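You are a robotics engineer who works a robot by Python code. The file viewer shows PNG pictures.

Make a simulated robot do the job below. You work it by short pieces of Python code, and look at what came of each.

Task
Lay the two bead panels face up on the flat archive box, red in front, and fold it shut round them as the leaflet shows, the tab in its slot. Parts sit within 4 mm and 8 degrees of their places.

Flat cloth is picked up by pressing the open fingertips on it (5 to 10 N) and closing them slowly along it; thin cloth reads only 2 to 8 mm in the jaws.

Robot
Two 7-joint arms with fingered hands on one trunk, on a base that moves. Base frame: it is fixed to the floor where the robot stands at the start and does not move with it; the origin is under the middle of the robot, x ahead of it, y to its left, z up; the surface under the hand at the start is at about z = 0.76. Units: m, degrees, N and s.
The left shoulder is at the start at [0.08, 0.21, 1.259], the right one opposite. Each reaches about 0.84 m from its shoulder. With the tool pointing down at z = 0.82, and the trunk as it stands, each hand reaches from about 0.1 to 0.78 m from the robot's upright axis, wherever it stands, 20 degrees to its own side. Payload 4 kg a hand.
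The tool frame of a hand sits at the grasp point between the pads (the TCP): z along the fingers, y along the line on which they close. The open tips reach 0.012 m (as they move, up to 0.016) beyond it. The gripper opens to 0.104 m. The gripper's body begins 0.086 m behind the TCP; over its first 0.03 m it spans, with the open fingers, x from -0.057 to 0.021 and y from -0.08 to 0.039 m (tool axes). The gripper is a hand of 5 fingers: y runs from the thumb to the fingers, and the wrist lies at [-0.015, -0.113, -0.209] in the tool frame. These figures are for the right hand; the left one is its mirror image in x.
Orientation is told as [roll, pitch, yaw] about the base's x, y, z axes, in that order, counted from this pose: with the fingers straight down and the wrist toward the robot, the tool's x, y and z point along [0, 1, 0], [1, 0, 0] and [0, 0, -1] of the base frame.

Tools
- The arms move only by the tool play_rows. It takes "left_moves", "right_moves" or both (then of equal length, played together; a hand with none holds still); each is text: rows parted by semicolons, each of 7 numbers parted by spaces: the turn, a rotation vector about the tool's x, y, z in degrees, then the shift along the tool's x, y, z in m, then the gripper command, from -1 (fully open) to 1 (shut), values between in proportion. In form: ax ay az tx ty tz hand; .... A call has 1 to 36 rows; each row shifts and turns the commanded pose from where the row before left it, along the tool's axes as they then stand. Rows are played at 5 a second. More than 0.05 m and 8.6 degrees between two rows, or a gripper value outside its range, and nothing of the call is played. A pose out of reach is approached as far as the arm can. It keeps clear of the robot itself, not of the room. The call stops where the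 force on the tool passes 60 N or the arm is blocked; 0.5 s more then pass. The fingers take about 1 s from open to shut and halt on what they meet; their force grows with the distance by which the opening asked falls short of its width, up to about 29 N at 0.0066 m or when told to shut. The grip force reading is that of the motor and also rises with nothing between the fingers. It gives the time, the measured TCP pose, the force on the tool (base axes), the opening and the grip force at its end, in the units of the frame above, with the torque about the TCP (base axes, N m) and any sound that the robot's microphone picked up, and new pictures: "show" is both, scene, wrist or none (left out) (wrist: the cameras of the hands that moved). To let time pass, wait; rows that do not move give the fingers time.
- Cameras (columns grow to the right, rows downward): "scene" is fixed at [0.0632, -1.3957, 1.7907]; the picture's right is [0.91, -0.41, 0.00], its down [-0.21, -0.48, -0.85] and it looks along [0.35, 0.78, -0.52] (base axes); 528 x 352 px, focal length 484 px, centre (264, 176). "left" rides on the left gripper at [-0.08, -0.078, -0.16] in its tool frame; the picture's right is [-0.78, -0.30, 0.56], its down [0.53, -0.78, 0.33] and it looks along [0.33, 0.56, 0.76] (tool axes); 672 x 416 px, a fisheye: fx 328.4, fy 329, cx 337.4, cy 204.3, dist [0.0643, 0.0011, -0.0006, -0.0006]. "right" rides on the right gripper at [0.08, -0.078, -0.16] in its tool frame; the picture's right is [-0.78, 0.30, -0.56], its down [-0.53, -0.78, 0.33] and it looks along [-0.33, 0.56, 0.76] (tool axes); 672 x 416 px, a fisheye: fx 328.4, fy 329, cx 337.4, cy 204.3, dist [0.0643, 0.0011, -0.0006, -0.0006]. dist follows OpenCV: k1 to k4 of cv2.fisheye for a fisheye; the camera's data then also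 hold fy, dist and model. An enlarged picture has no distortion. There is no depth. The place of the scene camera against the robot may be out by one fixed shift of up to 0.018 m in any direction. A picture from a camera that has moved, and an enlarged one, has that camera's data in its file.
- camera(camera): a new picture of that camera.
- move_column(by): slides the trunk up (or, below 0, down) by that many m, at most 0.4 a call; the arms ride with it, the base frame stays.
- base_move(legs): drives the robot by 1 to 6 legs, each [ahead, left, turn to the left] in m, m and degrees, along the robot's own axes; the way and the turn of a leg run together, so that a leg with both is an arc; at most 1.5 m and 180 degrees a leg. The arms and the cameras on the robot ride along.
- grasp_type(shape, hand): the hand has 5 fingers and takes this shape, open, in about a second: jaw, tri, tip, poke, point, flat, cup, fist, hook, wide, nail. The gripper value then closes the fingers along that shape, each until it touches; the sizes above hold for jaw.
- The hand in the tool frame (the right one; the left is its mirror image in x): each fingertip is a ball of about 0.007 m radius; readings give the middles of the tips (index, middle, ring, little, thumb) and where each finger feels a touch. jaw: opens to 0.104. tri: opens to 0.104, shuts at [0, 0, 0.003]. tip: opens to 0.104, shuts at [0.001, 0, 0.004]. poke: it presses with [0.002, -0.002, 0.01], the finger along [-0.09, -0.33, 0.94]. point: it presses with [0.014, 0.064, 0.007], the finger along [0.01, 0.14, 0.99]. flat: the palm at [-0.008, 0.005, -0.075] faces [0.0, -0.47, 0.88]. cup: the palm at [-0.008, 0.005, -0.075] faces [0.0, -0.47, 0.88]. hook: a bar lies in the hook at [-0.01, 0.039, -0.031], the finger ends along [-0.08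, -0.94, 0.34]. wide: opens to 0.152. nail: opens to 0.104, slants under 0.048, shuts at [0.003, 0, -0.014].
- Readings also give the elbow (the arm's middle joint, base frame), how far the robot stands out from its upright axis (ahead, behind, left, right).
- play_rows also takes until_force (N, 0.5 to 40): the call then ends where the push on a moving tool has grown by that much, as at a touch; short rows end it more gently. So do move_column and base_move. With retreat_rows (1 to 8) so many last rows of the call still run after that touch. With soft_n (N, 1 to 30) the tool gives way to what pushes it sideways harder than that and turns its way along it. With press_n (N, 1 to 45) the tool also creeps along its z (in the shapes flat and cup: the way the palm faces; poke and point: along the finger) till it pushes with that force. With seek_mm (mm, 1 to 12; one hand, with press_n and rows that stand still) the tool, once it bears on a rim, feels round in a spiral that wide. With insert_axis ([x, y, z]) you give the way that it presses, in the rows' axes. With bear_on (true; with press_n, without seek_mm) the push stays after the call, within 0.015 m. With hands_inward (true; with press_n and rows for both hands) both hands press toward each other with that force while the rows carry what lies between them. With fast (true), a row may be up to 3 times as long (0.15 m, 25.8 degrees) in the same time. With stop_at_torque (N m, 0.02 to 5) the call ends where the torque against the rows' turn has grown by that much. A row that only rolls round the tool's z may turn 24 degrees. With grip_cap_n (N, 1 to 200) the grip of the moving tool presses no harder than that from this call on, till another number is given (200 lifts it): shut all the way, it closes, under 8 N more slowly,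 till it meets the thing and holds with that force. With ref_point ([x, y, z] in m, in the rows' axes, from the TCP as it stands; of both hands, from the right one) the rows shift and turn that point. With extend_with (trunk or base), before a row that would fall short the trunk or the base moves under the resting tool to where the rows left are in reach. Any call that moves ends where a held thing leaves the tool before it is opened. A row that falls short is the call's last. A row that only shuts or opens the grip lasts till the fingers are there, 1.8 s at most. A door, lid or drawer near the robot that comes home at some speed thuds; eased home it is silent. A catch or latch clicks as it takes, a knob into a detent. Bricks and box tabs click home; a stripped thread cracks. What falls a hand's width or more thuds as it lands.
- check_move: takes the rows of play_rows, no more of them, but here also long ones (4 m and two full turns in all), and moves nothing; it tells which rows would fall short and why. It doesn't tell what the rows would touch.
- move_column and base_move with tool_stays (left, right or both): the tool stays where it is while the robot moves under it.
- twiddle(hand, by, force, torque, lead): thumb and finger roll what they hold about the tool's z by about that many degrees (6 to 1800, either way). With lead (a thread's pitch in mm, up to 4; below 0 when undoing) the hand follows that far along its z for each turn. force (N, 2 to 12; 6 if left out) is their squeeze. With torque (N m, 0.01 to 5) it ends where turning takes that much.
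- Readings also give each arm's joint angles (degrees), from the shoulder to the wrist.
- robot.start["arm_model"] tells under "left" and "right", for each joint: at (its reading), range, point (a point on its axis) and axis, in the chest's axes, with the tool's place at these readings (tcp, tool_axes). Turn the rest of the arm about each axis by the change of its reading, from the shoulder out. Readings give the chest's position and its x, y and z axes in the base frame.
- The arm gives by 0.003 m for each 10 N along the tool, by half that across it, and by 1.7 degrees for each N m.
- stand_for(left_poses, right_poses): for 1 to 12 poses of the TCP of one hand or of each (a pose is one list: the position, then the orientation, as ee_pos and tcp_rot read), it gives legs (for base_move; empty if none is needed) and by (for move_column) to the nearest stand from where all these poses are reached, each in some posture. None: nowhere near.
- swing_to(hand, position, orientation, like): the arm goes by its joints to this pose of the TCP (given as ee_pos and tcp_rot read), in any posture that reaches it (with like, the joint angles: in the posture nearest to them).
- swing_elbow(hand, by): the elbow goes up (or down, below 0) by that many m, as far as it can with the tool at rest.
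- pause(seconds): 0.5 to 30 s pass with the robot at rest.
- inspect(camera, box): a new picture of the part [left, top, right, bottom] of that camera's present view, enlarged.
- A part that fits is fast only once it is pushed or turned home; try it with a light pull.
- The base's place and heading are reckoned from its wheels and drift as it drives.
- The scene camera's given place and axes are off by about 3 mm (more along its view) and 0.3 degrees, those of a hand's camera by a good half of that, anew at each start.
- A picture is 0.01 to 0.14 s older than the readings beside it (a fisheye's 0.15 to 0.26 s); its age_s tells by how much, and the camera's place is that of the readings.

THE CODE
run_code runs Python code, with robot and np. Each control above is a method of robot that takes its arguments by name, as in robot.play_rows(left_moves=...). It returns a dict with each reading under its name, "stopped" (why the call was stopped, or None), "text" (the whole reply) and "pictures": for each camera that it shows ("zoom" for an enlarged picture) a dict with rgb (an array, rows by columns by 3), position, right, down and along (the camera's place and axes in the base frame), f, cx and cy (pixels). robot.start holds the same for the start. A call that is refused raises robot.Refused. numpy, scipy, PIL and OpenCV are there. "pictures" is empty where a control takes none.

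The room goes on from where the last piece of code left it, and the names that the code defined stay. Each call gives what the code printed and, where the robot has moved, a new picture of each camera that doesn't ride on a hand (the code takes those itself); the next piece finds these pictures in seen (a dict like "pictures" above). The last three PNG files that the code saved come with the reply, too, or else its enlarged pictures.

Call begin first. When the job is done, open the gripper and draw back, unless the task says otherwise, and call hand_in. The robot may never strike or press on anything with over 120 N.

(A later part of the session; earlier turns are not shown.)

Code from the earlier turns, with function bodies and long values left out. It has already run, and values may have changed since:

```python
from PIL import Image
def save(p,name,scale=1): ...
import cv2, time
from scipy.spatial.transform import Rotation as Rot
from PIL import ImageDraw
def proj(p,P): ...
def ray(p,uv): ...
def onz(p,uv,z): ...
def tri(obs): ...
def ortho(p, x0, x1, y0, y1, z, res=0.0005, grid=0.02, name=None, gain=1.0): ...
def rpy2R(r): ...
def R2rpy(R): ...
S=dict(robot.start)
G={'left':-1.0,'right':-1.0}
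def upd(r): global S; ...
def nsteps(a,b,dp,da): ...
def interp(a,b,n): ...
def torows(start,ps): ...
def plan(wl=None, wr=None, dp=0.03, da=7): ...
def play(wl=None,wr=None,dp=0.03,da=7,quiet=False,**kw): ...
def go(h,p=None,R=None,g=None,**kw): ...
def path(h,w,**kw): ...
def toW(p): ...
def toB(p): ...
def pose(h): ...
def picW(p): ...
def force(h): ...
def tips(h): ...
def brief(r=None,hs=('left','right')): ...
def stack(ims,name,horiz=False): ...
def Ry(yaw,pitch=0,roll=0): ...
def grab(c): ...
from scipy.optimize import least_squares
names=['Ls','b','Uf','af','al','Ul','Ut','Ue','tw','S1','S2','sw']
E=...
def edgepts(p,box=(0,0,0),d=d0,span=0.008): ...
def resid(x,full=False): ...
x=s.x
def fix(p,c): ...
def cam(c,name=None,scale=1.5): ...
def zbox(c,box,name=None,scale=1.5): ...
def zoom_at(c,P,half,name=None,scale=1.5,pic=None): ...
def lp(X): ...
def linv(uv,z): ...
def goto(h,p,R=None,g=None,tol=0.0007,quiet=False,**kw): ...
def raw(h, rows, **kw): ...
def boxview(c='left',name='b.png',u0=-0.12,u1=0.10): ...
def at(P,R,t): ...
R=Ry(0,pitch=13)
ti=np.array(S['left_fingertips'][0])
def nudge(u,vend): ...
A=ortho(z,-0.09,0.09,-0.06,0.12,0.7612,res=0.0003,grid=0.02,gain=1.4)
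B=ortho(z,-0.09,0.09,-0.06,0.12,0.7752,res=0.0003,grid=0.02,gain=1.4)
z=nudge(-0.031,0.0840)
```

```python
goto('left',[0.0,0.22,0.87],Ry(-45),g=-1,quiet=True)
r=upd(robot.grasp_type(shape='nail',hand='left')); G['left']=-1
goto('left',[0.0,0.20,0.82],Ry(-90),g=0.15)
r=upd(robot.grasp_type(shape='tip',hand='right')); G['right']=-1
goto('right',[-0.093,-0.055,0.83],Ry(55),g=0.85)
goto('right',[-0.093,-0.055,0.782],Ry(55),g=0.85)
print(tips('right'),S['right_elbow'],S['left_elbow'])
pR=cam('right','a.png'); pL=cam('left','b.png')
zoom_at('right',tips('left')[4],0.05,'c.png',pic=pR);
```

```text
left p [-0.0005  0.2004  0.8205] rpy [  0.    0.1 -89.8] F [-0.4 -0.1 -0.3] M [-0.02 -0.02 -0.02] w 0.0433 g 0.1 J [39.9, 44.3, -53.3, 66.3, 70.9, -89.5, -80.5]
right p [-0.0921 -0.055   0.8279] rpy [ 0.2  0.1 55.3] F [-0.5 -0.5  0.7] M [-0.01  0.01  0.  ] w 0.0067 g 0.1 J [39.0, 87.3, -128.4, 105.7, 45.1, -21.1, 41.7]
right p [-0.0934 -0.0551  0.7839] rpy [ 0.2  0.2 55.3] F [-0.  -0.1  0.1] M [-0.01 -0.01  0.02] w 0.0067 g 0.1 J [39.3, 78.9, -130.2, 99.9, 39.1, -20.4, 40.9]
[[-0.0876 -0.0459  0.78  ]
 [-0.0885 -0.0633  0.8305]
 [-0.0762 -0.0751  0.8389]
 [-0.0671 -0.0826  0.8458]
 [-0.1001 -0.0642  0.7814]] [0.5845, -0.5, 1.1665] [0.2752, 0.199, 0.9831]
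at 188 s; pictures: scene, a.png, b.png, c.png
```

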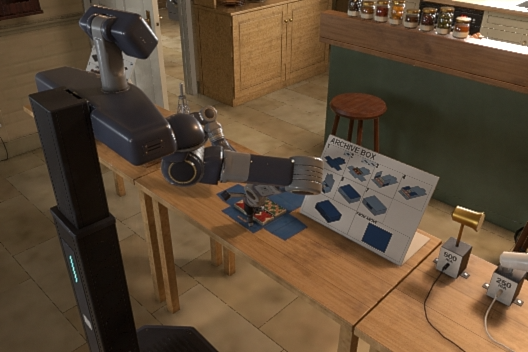

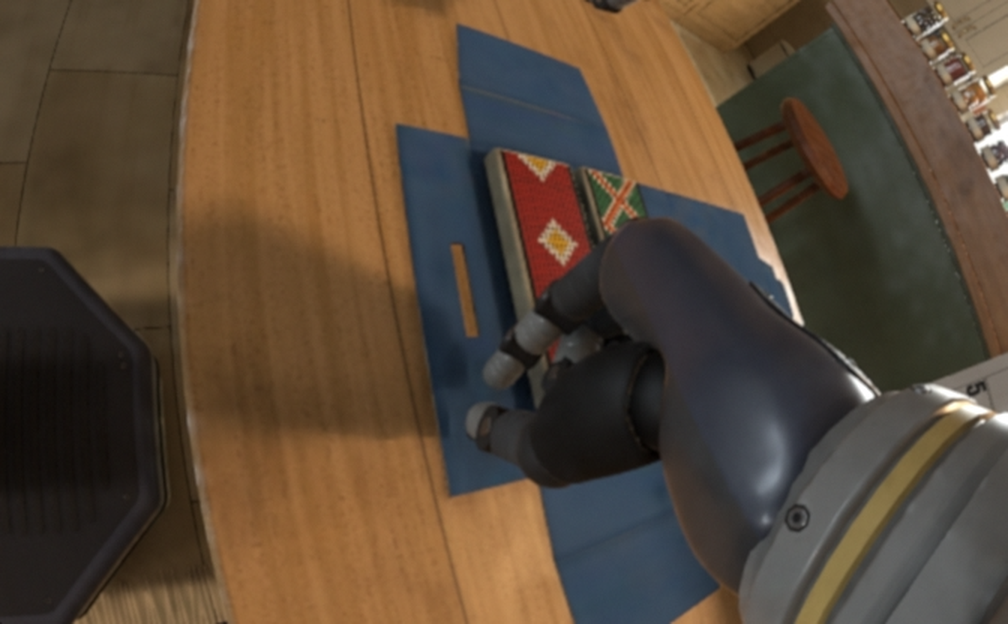

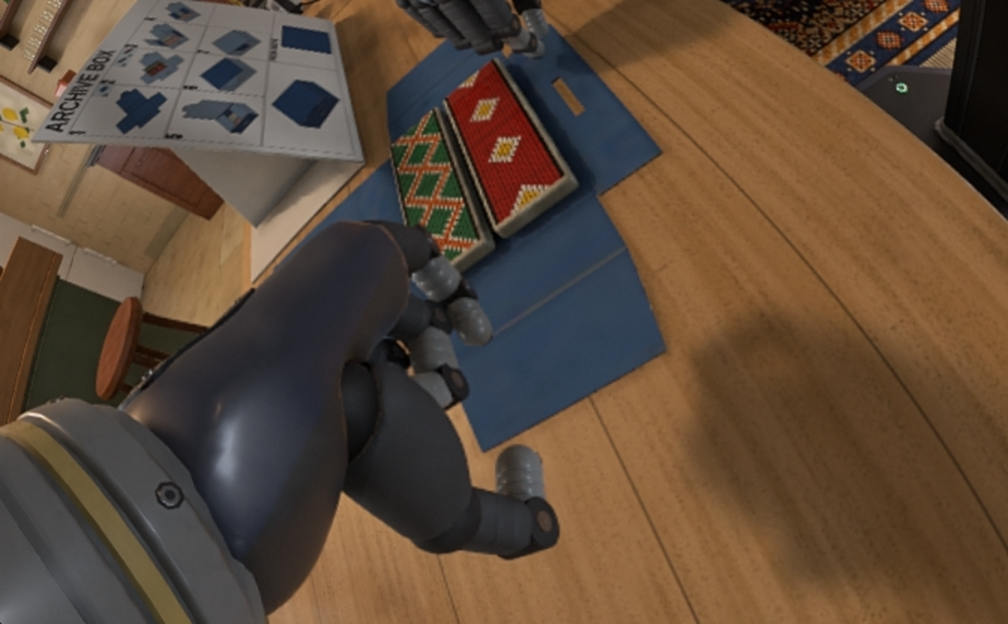

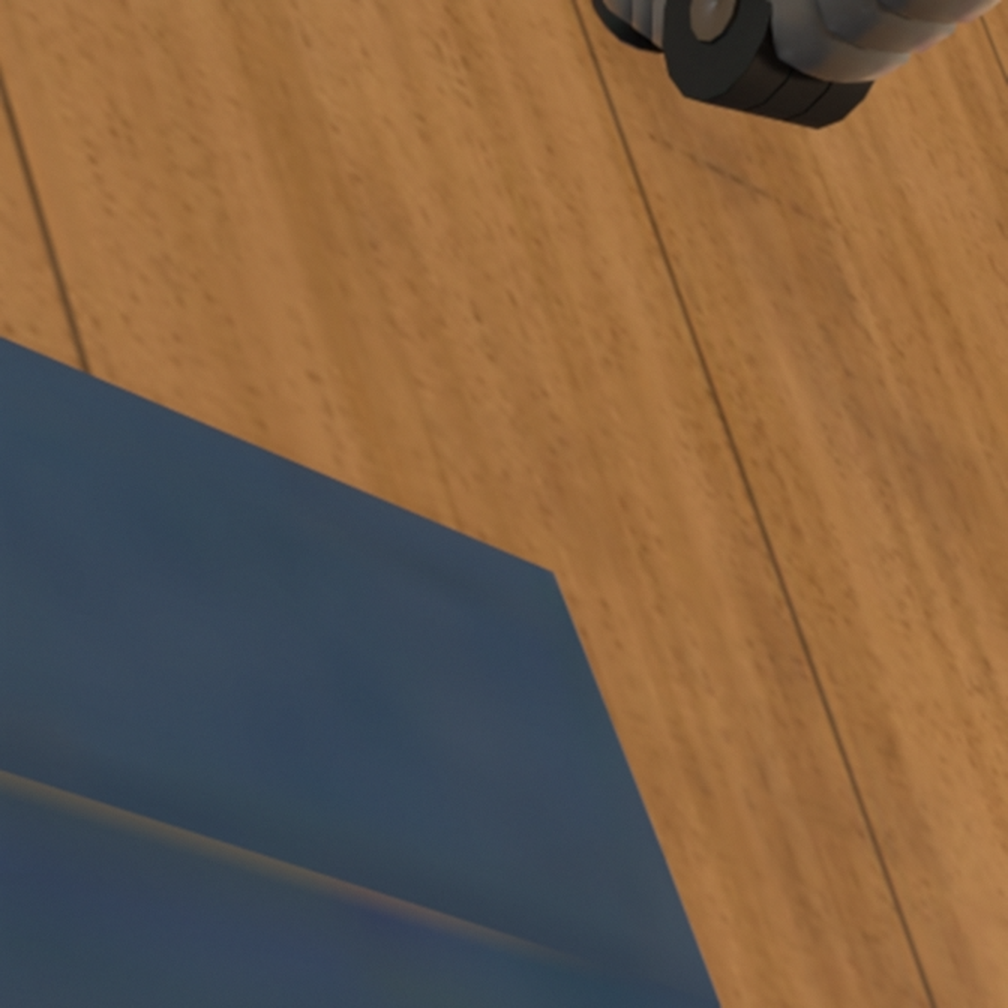

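```python
goto('left',[0.0,0.20,0.775],Ry(-90),g=0.15)
goto('right',[-0.10,0.05,0.80],Ry(70,pitch=-15),g=0.85)
pR=cam('right','a.png')
zoom_at('right',pose('left')[0]+[0,0,0.01],0.06,'c.png',pic=pR);
print(pR['position'],S['left_fingertips'])
```

```text
left p [-0.0001  0.2005  0.7748] rpy [ -0.    0.5 -89.8] F [1.1 0.8 0.1] M [0.01 0.02 0.  ] w 0.0433 g 0.2 J [38.7, 41.7, -54.2, 60.3, 69.1, -84.5, -86.0]
right p [-0.1003  0.0511  0.8005] rpy [  0.1 -15.2  70.2] F [-0.1  0.   0.5] M [-0.02 -0.   -0.04] w 0.0067 g 0.1 J [32.9, 70.7, -125.7, 94.3, 32.6, -7.3, 34.3]
[-0.219  -0.0341  0.9358] [[-0.0011, 0.0288, -0.014], [0.0093, -0.0037, -0.0473], [0.0253, -0.0074, -0.0558], [0.0372, -0.0082, -0.061], [-0.0008, -0.0298, -0.0153]]
at 193 s; pictures: scene, a.png, c.png
```

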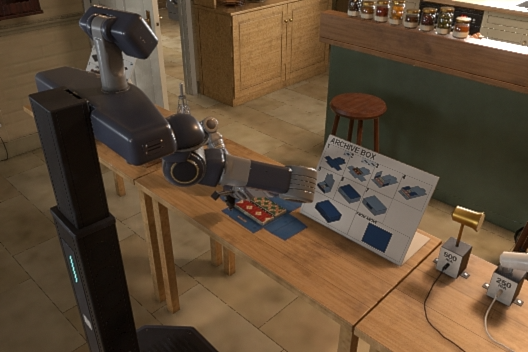

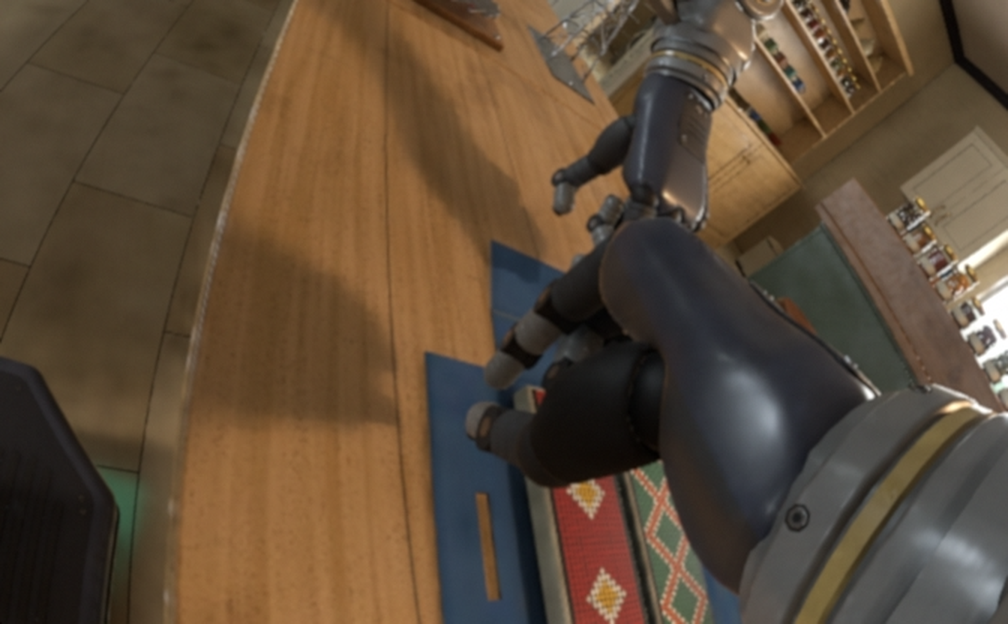

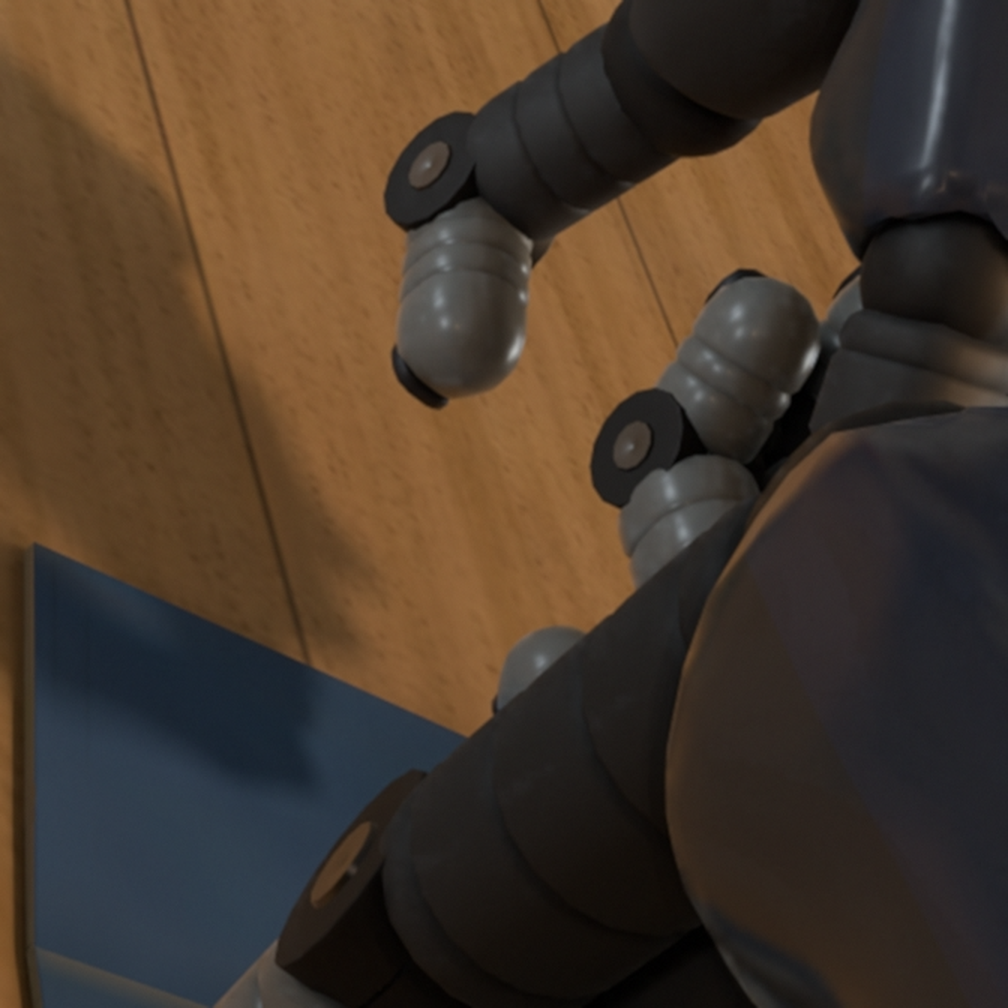

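```python
def side(p,o,e1,e2,a0,a1,b0,b1,res=0.0002,grid=0.01,gain=1.5,name=None):
    # picture right = e1 (a), up = e2 (b), plane through o
    o,e1,e2=[np.array(k,float) for k in (o,e1,e2)]
    A,B=np.meshgrid(np.arange(a0,a1,res),np.arange(b1,b0,-res))
    uv=proj(p,o+A[...,None]*e1+B[...,None]*e2).astype(np.float32)
    im=cv2.remap(p['rgb'],uv[...,0]-0.5,uv[...,1]-0.5,cv2.INTER_CUBIC)
    I=Image.fromarray(np.clip(im*float(gain),0,255).astype(np.uint8)); D=ImageDraw.Draw(I,'RGBA')
    for b in np.arange(np.ceil(b0/grid)*grid,b1,grid):
        v=(b1-b)/res; D.line([(0,v),(I.width,v)],fill=(255,255,255,50)); D.text((2,v-10),'%.3f'%b,fill=(255,255,0,255))
    for a in np.arange(np.ceil(a0/grid)*grid,a1,grid):
        u=(a-a0)/res; D.line([(u,0),(u,I.height)],fill=(255,255,255,50)); D.text((u+2,2),'%.3f'%a,fill=(255,255,0,255))
    if name: I.save(name)
    return I
goto('right',[-0.10,0.17,0.80],Ry(40,pitch=-35),g=0.85)
pR=cam('right','a.png'); print(pR['position'])
z=zoom_at('right',pose('left')[0]+[0,0,0.01],0.06,'c.png',pic=pR)
side(z,[-0.002,0,0],[0,-1,0],[0,0,1],-0.26,-0.14,0.765,0.83,res=0.00012,name='b.png',gain=2); print(tips('left'))
```

```text
right p [-0.1007  0.1689  0.7983] rpy [  0.1 -35.1  39.8] F [ 0.5  0.  -0.5] M [0.   0.01 0.  ] w 0.0067 g 0.0 J [63.9, 2.6, -118.3, 86.4, -43.4, -18.9, 48.5]
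[-0.2755  0.1301  0.8855]
[[-0.0023  0.1722  0.7878]
 [ 0.008   0.2046  0.8213]
 [ 0.024   0.2083  0.8298]
 [ 0.0359  0.2091  0.835 ]
 [-0.0022  0.2308  0.7895]]
at 197 s; pictures: scene, a.png, c.png, b.png
```

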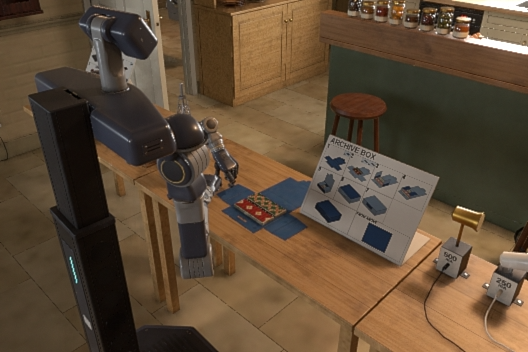

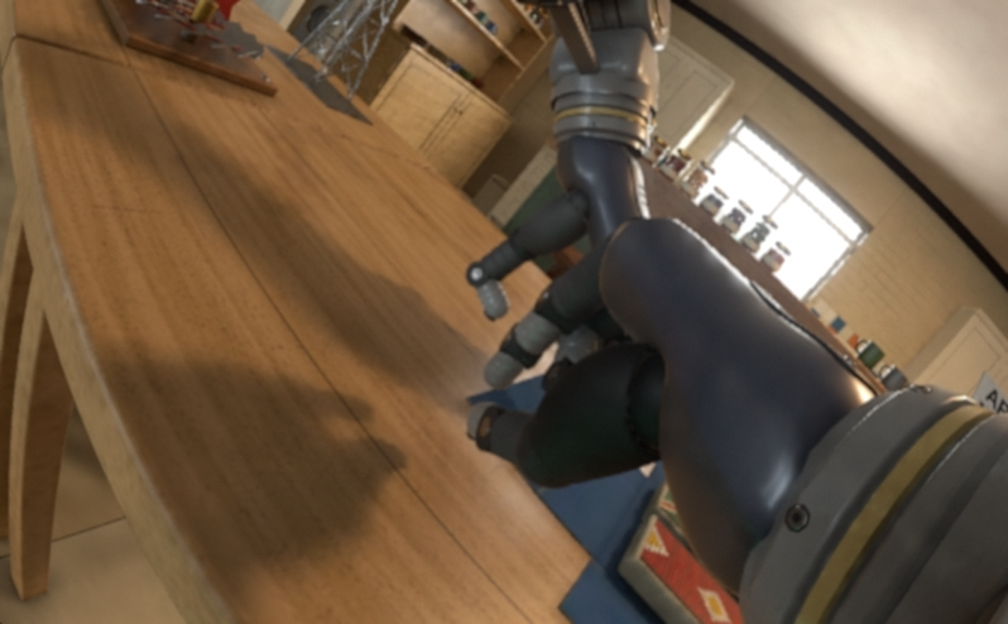

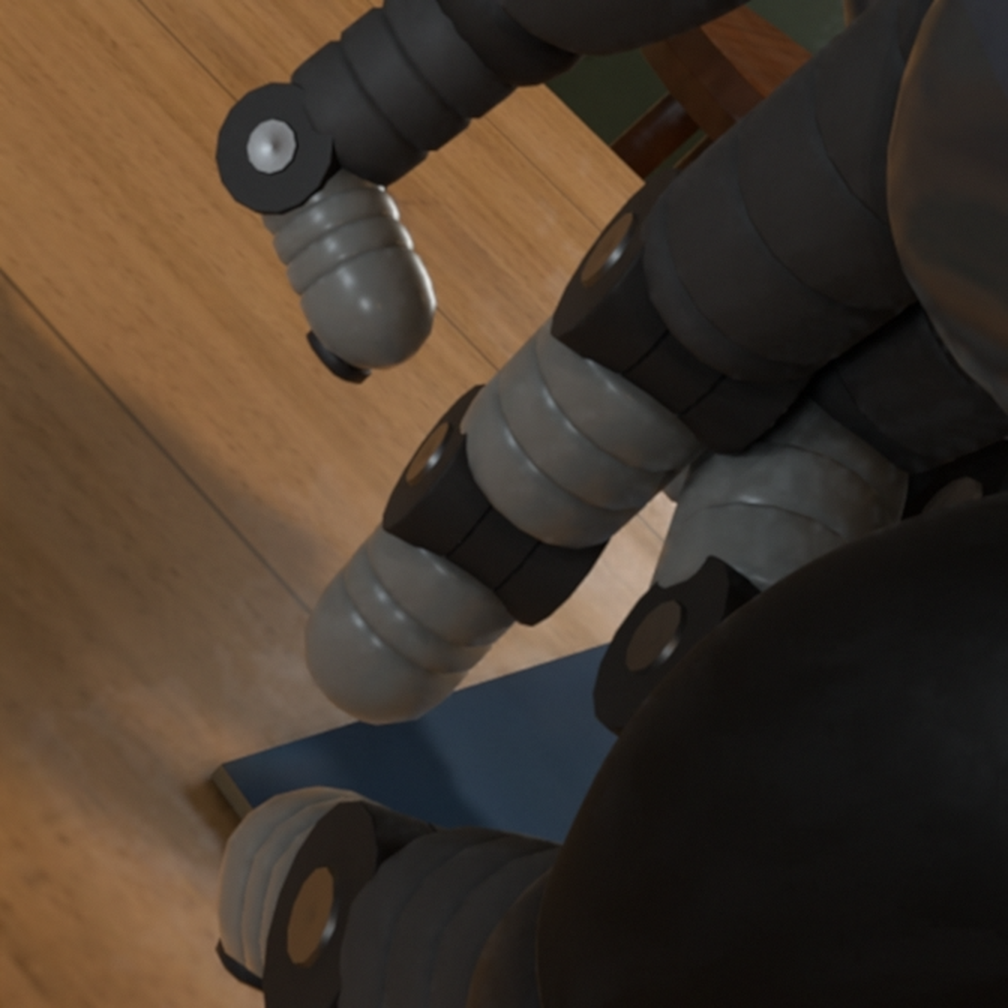

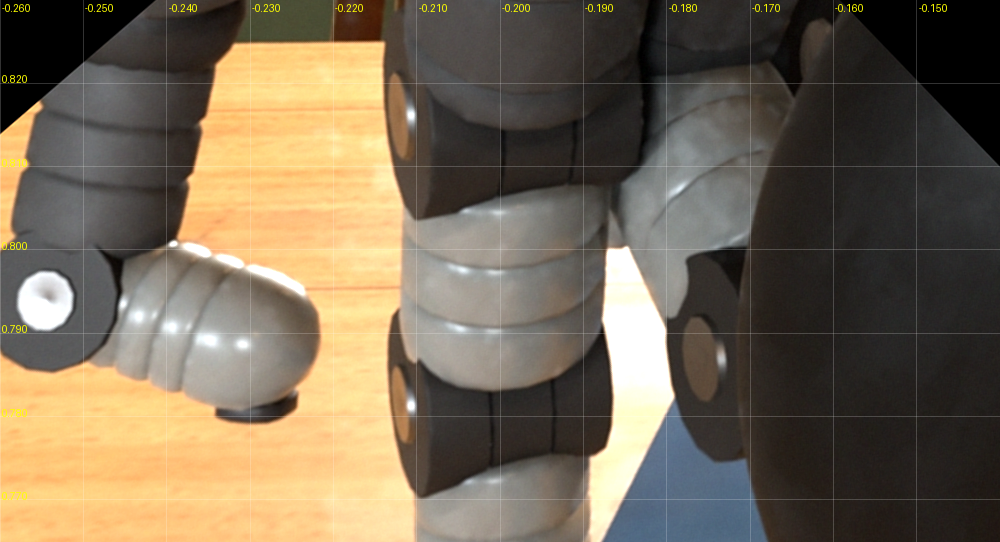

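```python
RH=Ry(65,pitch=-10)
path('right',[([-0.10,0.10,0.82],Ry(55,pitch=-20)),([-0.092,-0.05,0.80],RH)],dp=0.02,da=5)
goto('right',[-0.092,-0.05,0.779],RH,g=0.85)
print(S['right_elbow'],toW(S['right_elbow']))
r=raw('right',[((0,0,-0.001),0.85)]*12,until_force=1.5)
r=raw('right',[((0,0,0),0.85)]*6,press_n=5,bear_on=True)
RL=Ry(-90,pitch=-10)
goto('left',[0.0,0.175,0.78],RL,g=0.0)
r=raw('left',[((0,0,-0.0015),0.0)]*24,until_force=1.5)
print(S['left_fingertips'],tips('left'))
pR=cam('right','a.png'); z=zoom_at('right',tips('left')[4],0.05,'c.png',pic=pR)
```

```text
right p [-0.0897 -0.0499  0.7989] rpy [  0.1 -10.   64.8] F [-1.  -0.8 -1.2] M [0.01 0.02 0.01] w 0.0067 g 0.0 J [45.7, 78.1, -130.6, 98.4, 71.1, -6.0, -3.2]
right p [-0.0912 -0.052   0.7802] rpy [-0.3 -9.9 65.3] F [-0.3  0.5 -0.9] M [0.02 0.   0.  ] w 0.0067 g 0.1 J [45.0, 75.9, -132.6, 95.8, 71.2, -4.2, -5.4]
[0.5706, -0.5242, 1.1485] [-0.2292 -0.4128  1.1485]
right p [-0.0939 -0.0523  0.777 ] rpy [-0.3 -9.9 65.3] F [0.6 0.5 1. ] M [-0.04  0.   -0.01] w 0.0078 g 0.0 J [45.0, 75.4, -132.8, 95.3, 71.0, -4.0, -5.5]
   > right_touch: [-, -, -, -, [0.0027, -0.0143, 0.0121]]
   > stopped in row 5 (right hand): the force on the tool changed by as much as was asked; the commanded pose now lies on the row's line, as far along as the tool got
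right p [-0.0925 -0.0505  0.7773] rpy [-0.3 -9.9 65.3] F [ 0.4 -1.9  5.5] M [-0.15  0.06  0.02] w 0.0077 g 0.1 J [44.9, 75.3, -132.7, 95.2, 71.0, -4.1, -5.5]
   > left_mean force: [0.0, 0.15, -0.13]
   > right_mean force: [0.76, -0.89, 4.26]
   > right_still pressing with: 5
   > right_touch: [-, -, -, -, [0.0027, -0.0151, 0.0126]]
left p [0.0012 0.1737 0.7802] rpy [  0.6  -9.9 -89.6] F [-0.1  0.7  0.2] M [-0.03 -0.02  0.01] w 0.0523 g 0.0 J [37.1, 40.0, -49.7, 56.6, 76.6, -84.4, -91.5]
   > right_still pressing with: 5
   > right_touch: [-, -, -, -, [0.0035, -0.0148, 0.0125]]
left p [-0.0004  0.176   0.7616] rpy [  0.6  -9.9 -89.6] F [-1.1  0.3  1.4] M [ 0.1   0.02 -0.02] w 0.052 g 0.0 J [36.4, 39.4, -49.4, 53.8, 76.3, -83.1, -94.2]
   > left_touch: [-, -, -, -, [0.004, -0.0303, -0.003]]
   > right_still pressing with: 5
   > right_touch: [-, -, -, -, [0.004, -0.0148, 0.0131]]
   > stopped in row 13 (left hand): the force on the tool changed by as much as was asked; the commanded pose now lies on the row's line, as far along as the tool got
[[0.0002, 0.0328, -0.0115], [0.0093, -0.0037, -0.0473], [0.0253, -0.0074, -0.0558], [0.0372, -0.0082, -0.061], [0.0003, -0.0345, -0.012]] [[-0.0001  0.1457  0.7786]
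 [ 0.0084  0.1879  0.8077]
 [ 0.0242  0.1931  0.8156]
 [ 0.0361  0.1949  0.8207]
 [-0.0004  0.2121  0.7675]]
at 210 s; pictures: scene, a.png, c.png
```

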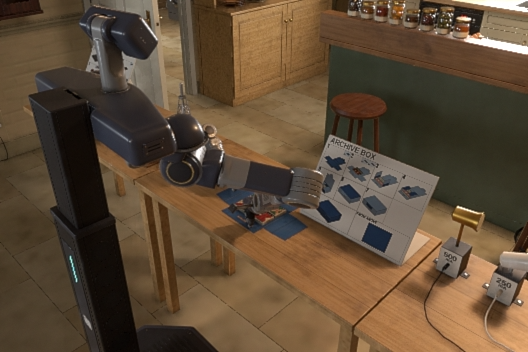

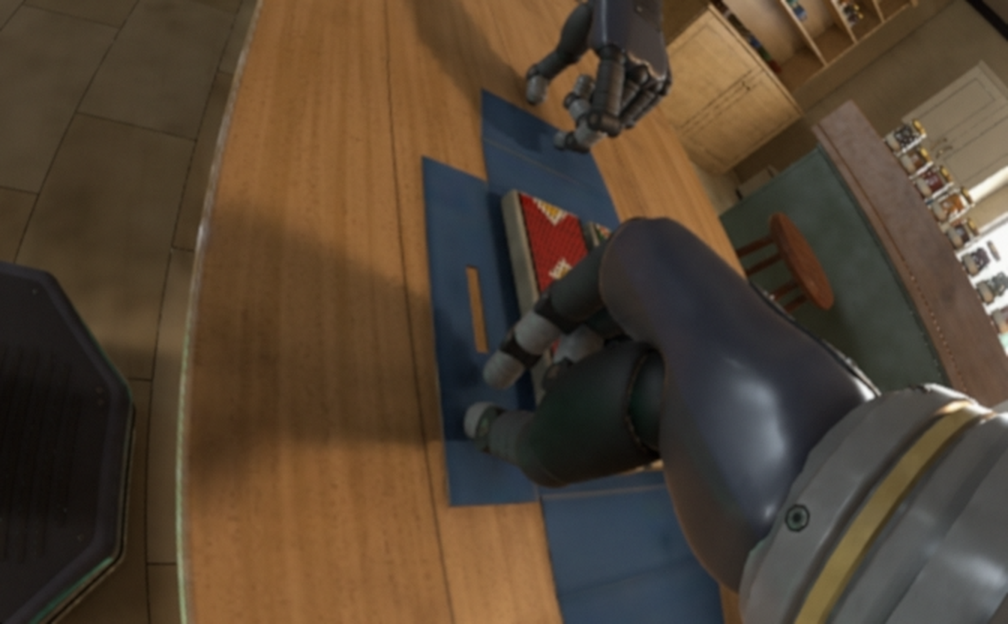

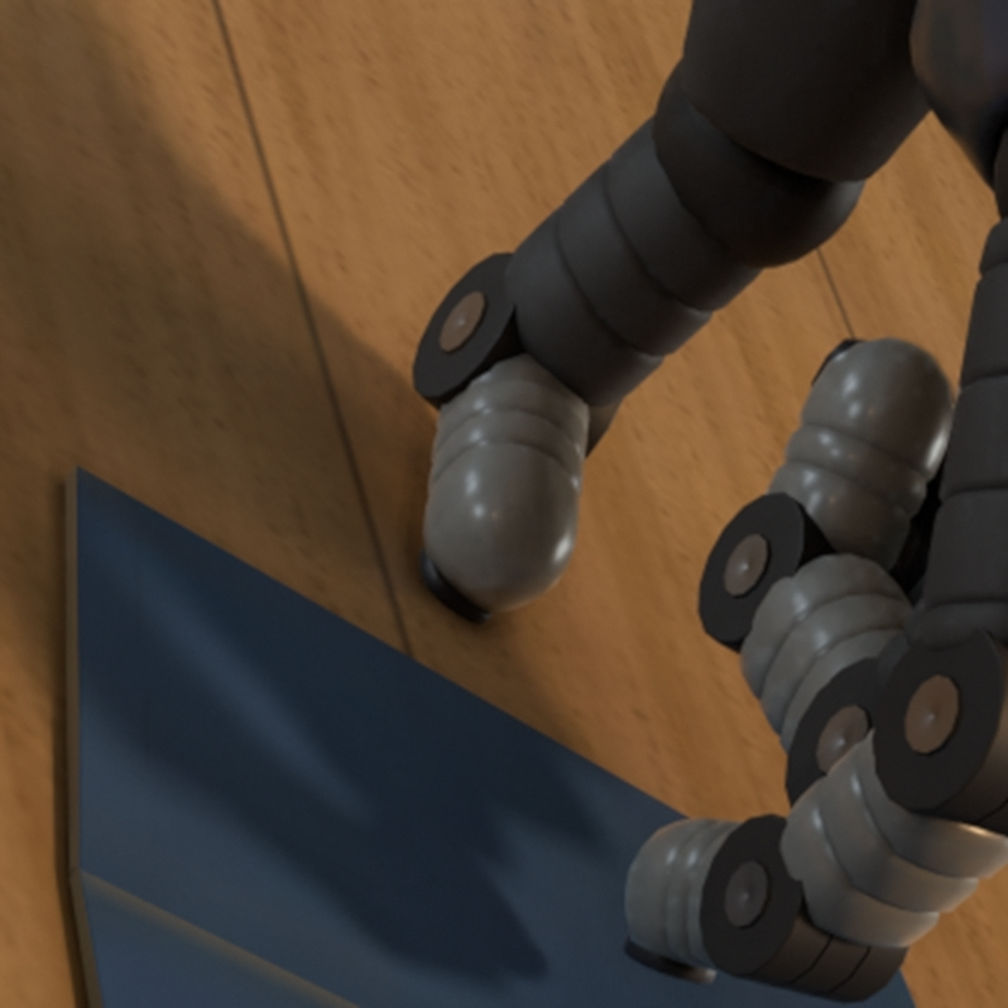

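```python
r=raw('left',[((0,-0.002,0),0.0)]*7+[((0,0,0),0.0)]*2,press_n=3)
print(tips('left')[4])
r=raw('left',[((0,-0.001,0),0.0)]*4+[((0,0,0),0.0)]*2,press_n=3)
print(tips('left')[4])
pR=cam('right'); z=zoom_at('right',tips('left')[4],0.04,'c.png',pic=pR)
pL=cam('left','a.png')
```

```text
left p [-0.0008  0.1621  0.7616] rpy [  0.6  -9.8 -89.6] F [0.1 1.5 3.9] M [0.19 0.02 0.03] w 0.0515 g 0.1 J [35.0, 38.7, -49.5, 54.7, 75.9, -81.8, -92.6]
   > left_mean force: [-0.48, 0.12, 1.73]
   > left_touch: [-, -, -, -, [0.0028, -0.0301, -0.0037]]
   > right_mean force: [0.24, -0.49, 5.3]
   > right_still pressing with: 5
   > right_touch: [-, -, -, -, [0.0035, -0.0149, 0.012]]
[-0.0009  0.1982  0.7676]
left p [0.0005 0.1588 0.7618] rpy [  0.7  -9.7 -89.8] F [1.6 3.1 1.1] M [ 0.   -0.02 -0.07] w 0.0522 g 0.1 J [34.8, 38.6, -49.5, 55.2, 75.6, -81.7, -92.1]
   > left_mean force: [-0.22, 2.89, 2.22]
   > left_touch: [-, -, -, -, [0.0033, -0.0309, -0.0028]]
   > right_mean force: [0.4, -0.77, 5.22]
   > right_still pressing with: 5
   > right_touch: [-, -, -, -, [0.0037, -0.0161, 0.0125]]
[-0.001   0.1959  0.768 ]
at 214 s; pictures: scene, c.png, a.png
```

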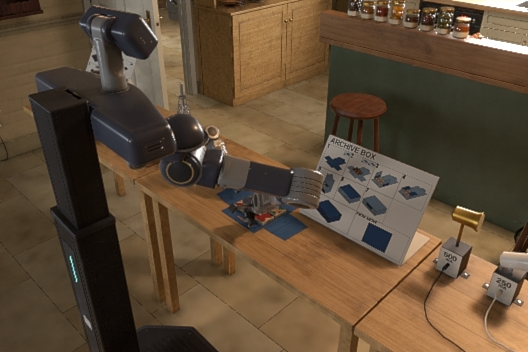

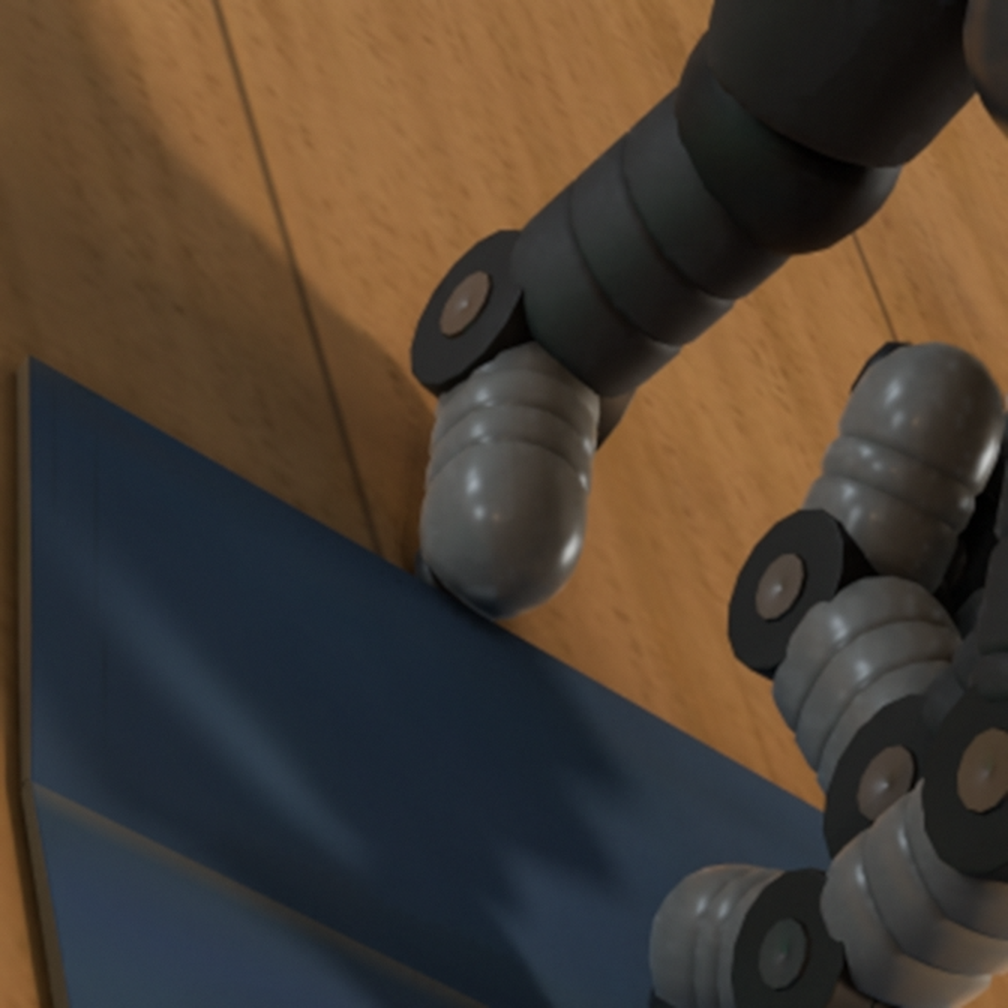

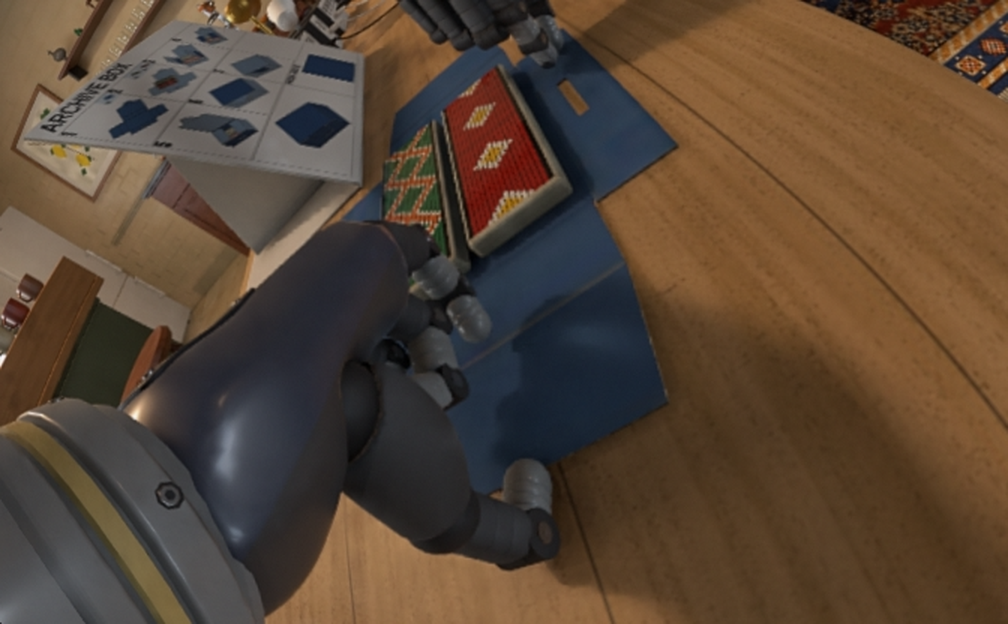

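```python
r=raw('left',[((0,-0.0005,0),0.0)]+[((0,0,0),0.0)]*3,press_n=3)
r=raw('left',[((0,-0.0001,0.0015),0.0)]*5+[((0,0,0),0.0)]*3)
print(tips('left')[4])
pR=cam('right'); z=zoom_at('right',tips('left')[4]+[0,-0.02,0],0.07,'c.png',pic=pR)
```

```text
left p [0.0003 0.1585 0.7619] rpy [  0.6  -9.8 -89.6] F [0.5 3.7 3.1] M [ 0.12  0.01 -0.04] w 0.0513 g 0.0 J [34.7, 38.6, -49.4, 54.8, 75.7, -81.6, -92.3]
   > left_mean force: [-0.29, 3.41, 2.54]
   > left_touch: [-, -, -, -, [0.0011, -0.0304, -0.0036]]
   > right_mean force: [0.06, -0.87, 4.96]
   > right_still pressing with: 5
   > right_touch: [-, -, -, -, [0.0029, -0.0149, 0.0117]]
left p [-0.0004  0.1571  0.7668] rpy [  0.5  -9.9 -89.6] F [ 1.2  3.2 -0.3] M [ 0.05 -0.01 -0.05] w 0.0508 g 0.1 J [34.9, 38.6, -49.3, 56.0, 75.5, -82.2, -91.4]
   > left_mean force: [-0.08, 3.34, 0.06]
   > left_touch: [-, -, -, -, [0.0004, -0.0297, -0.004]]
   > right_mean force: [-0.34, -1.43, 3.96]
   > right_still pressing with: 5
   > right_touch: [-, -, -, -, [0.0034, -0.0146, 0.0119]]
[-0.0027  0.1928  0.7735]
at 217 s; pictures: scene, c.png
```

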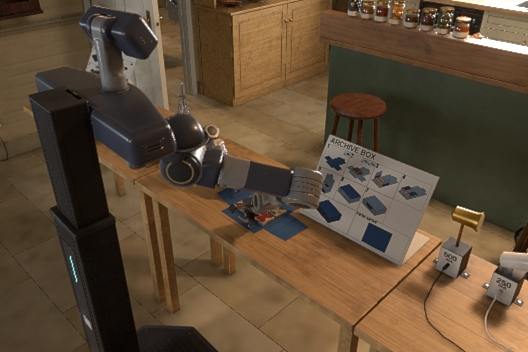

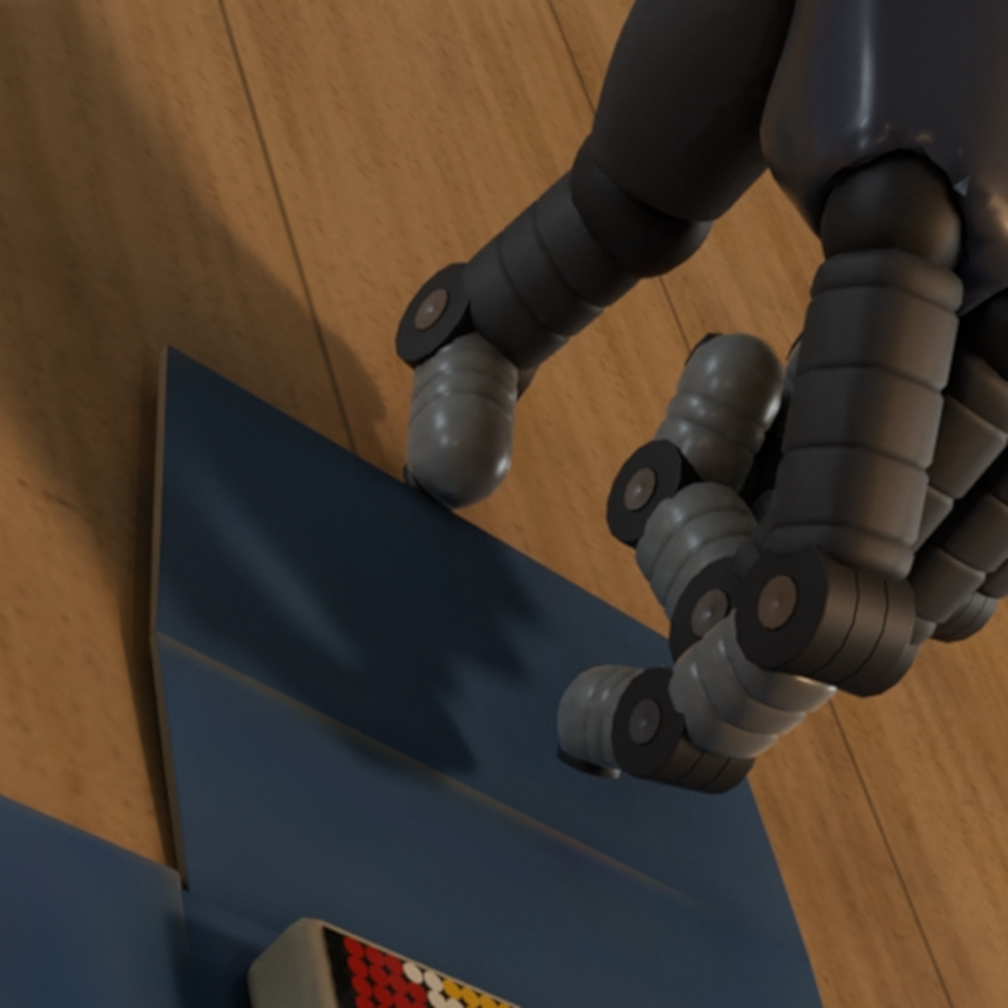

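```python
def arc(h,c,axis,ang,n,follow=1.0,t=(0,0,0),dr=0.0,g=None):
    # waypoints: tool point t goes round the axis through c; tool turns by follow*angle; radius changes by dr
    p,R=pose(h); c=np.array(c,float); axis=np.array(axis,float); t=np.array(t,float); q=p+R@t; d=q-c; al=axis*(d@axis); d=d-al; w=[]
    for i in range(1,n+1):
        f=i/n; Q=Rot.from_rotvec(axis*np.radians(ang*f)).as_matrix(); Q2=Rot.from_rotvec(axis*np.radians(ang*f*follow)).as_matrix()@R
        w.append((c+al+Q@d*(1+dr*f/np.linalg.norm(d))-Q2@t,Q2,g))
    return w
tn=np.array([0.001,-0.030,-0.0035]); p,R=pose('left'); print(p+R@tn)
r=path('left',arc('left',[0,0.0865,0.762],[1,0,0],32,16,follow=0.7,t=tn))
p,R=pose('left'); print(p+R@tn)
pR=cam('right','a.png'); z=zoom_at('right',[-0.03,0.13,0.79],0.08,'c.png',pic=pR)
```

```text
[0.0004 0.1873 0.7651]
left p [-0.0032  0.1394  0.8105] rpy [  0.6  12.2 -89.5] F [-0.8 -0.6  0.7] M [ 0.03 -0.02  0.02] w 0.0522 g 0.1 J [29.3, 44.0, -57.0, 71.0, 58.2, -86.1, -65.3]
   > right_still pressing with: 5
   > right_touch: [-, -, -, -, [0.0024, -0.0148, 0.012]]
[-0.0025  0.168   0.8203]
at 221 s; pictures: scene, a.png, c.png
```

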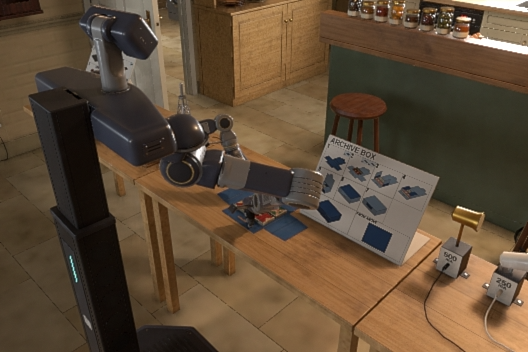

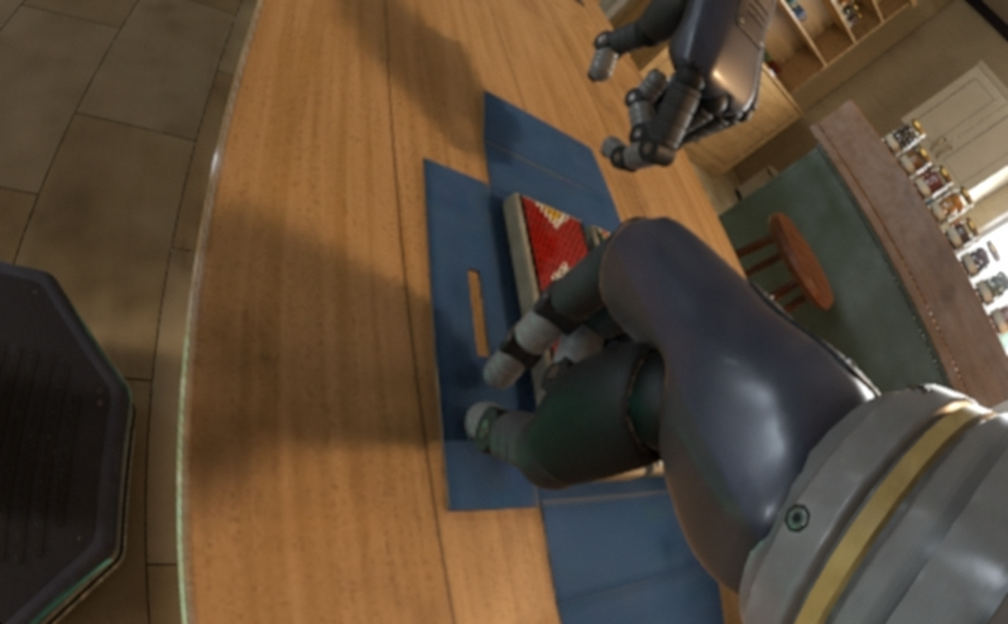

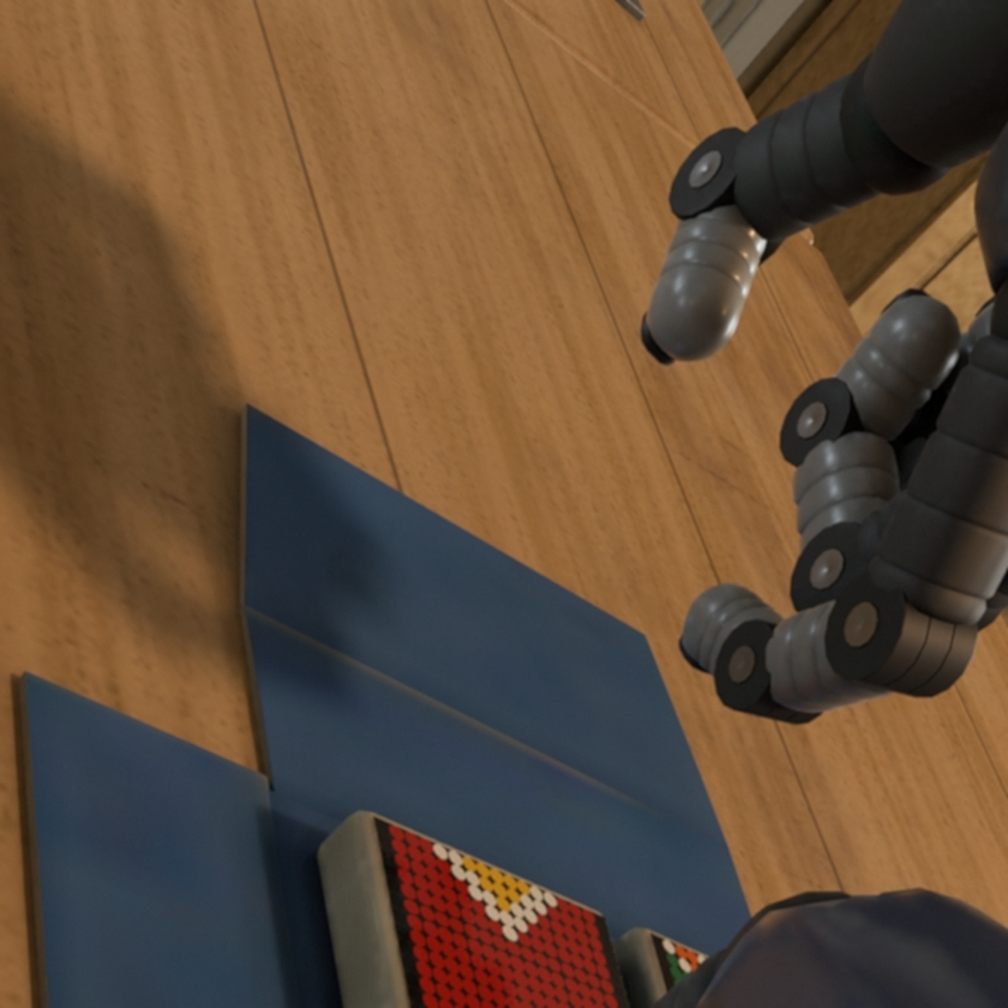

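```python
DIM=dict(zip(names,x[3:15])); BOX=np.array(x[:3])
def fitbox(pics,box0=None,use=None,verbose=True):
    box0=BOX if box0 is None else box0; pts=[]
    for p in pics:
        for ei,uv in edgepts(p,box0,DIM,span=0.007):
            if use is None or ei in use: pts.append((ei,onz(p,uv,0.7612)))
    def res(b):
        Rb=Rot.from_euler('z',b[2]).as_matrix()
        return [((Rb.T@(P-[b[0],b[1],0]))[E[ei][0]]-E[ei][1]*DIM[E[ei][2]]) for ei,P in pts]
    s=least_squares(res,box0,loss='soft_l1',f_scale=0.0005,x_scale=0.001)
    if verbose: print('box',s.x[:2],round(np.degrees(s.x[2]),2),'n',len(pts),sorted(set(e for e,_ in pts)),'rms',round(float(np.std(res(s.x)))*1000,2))
    return s.x
pL=cam('left','a.png'); pR=cam('right')
fitbox([pL]); fitbox([pR])
ortho(pL,-0.13,0.10,-0.1,0.22,0.762,res=0.0003,grid=0.02,gain=1.4,name='b.png');
```

```text
box [-0.0018 -0.0036] -0.49 n 33 [0, 1, 2, 3, 8, 13, 14] rms 0.79
box [ 0.0003 -0.002 ] -0.77 n 39 [0, 2, 3, 4, 12, 14, 15] rms 0.5
at 221 s; pictures: a.png, b.png
```

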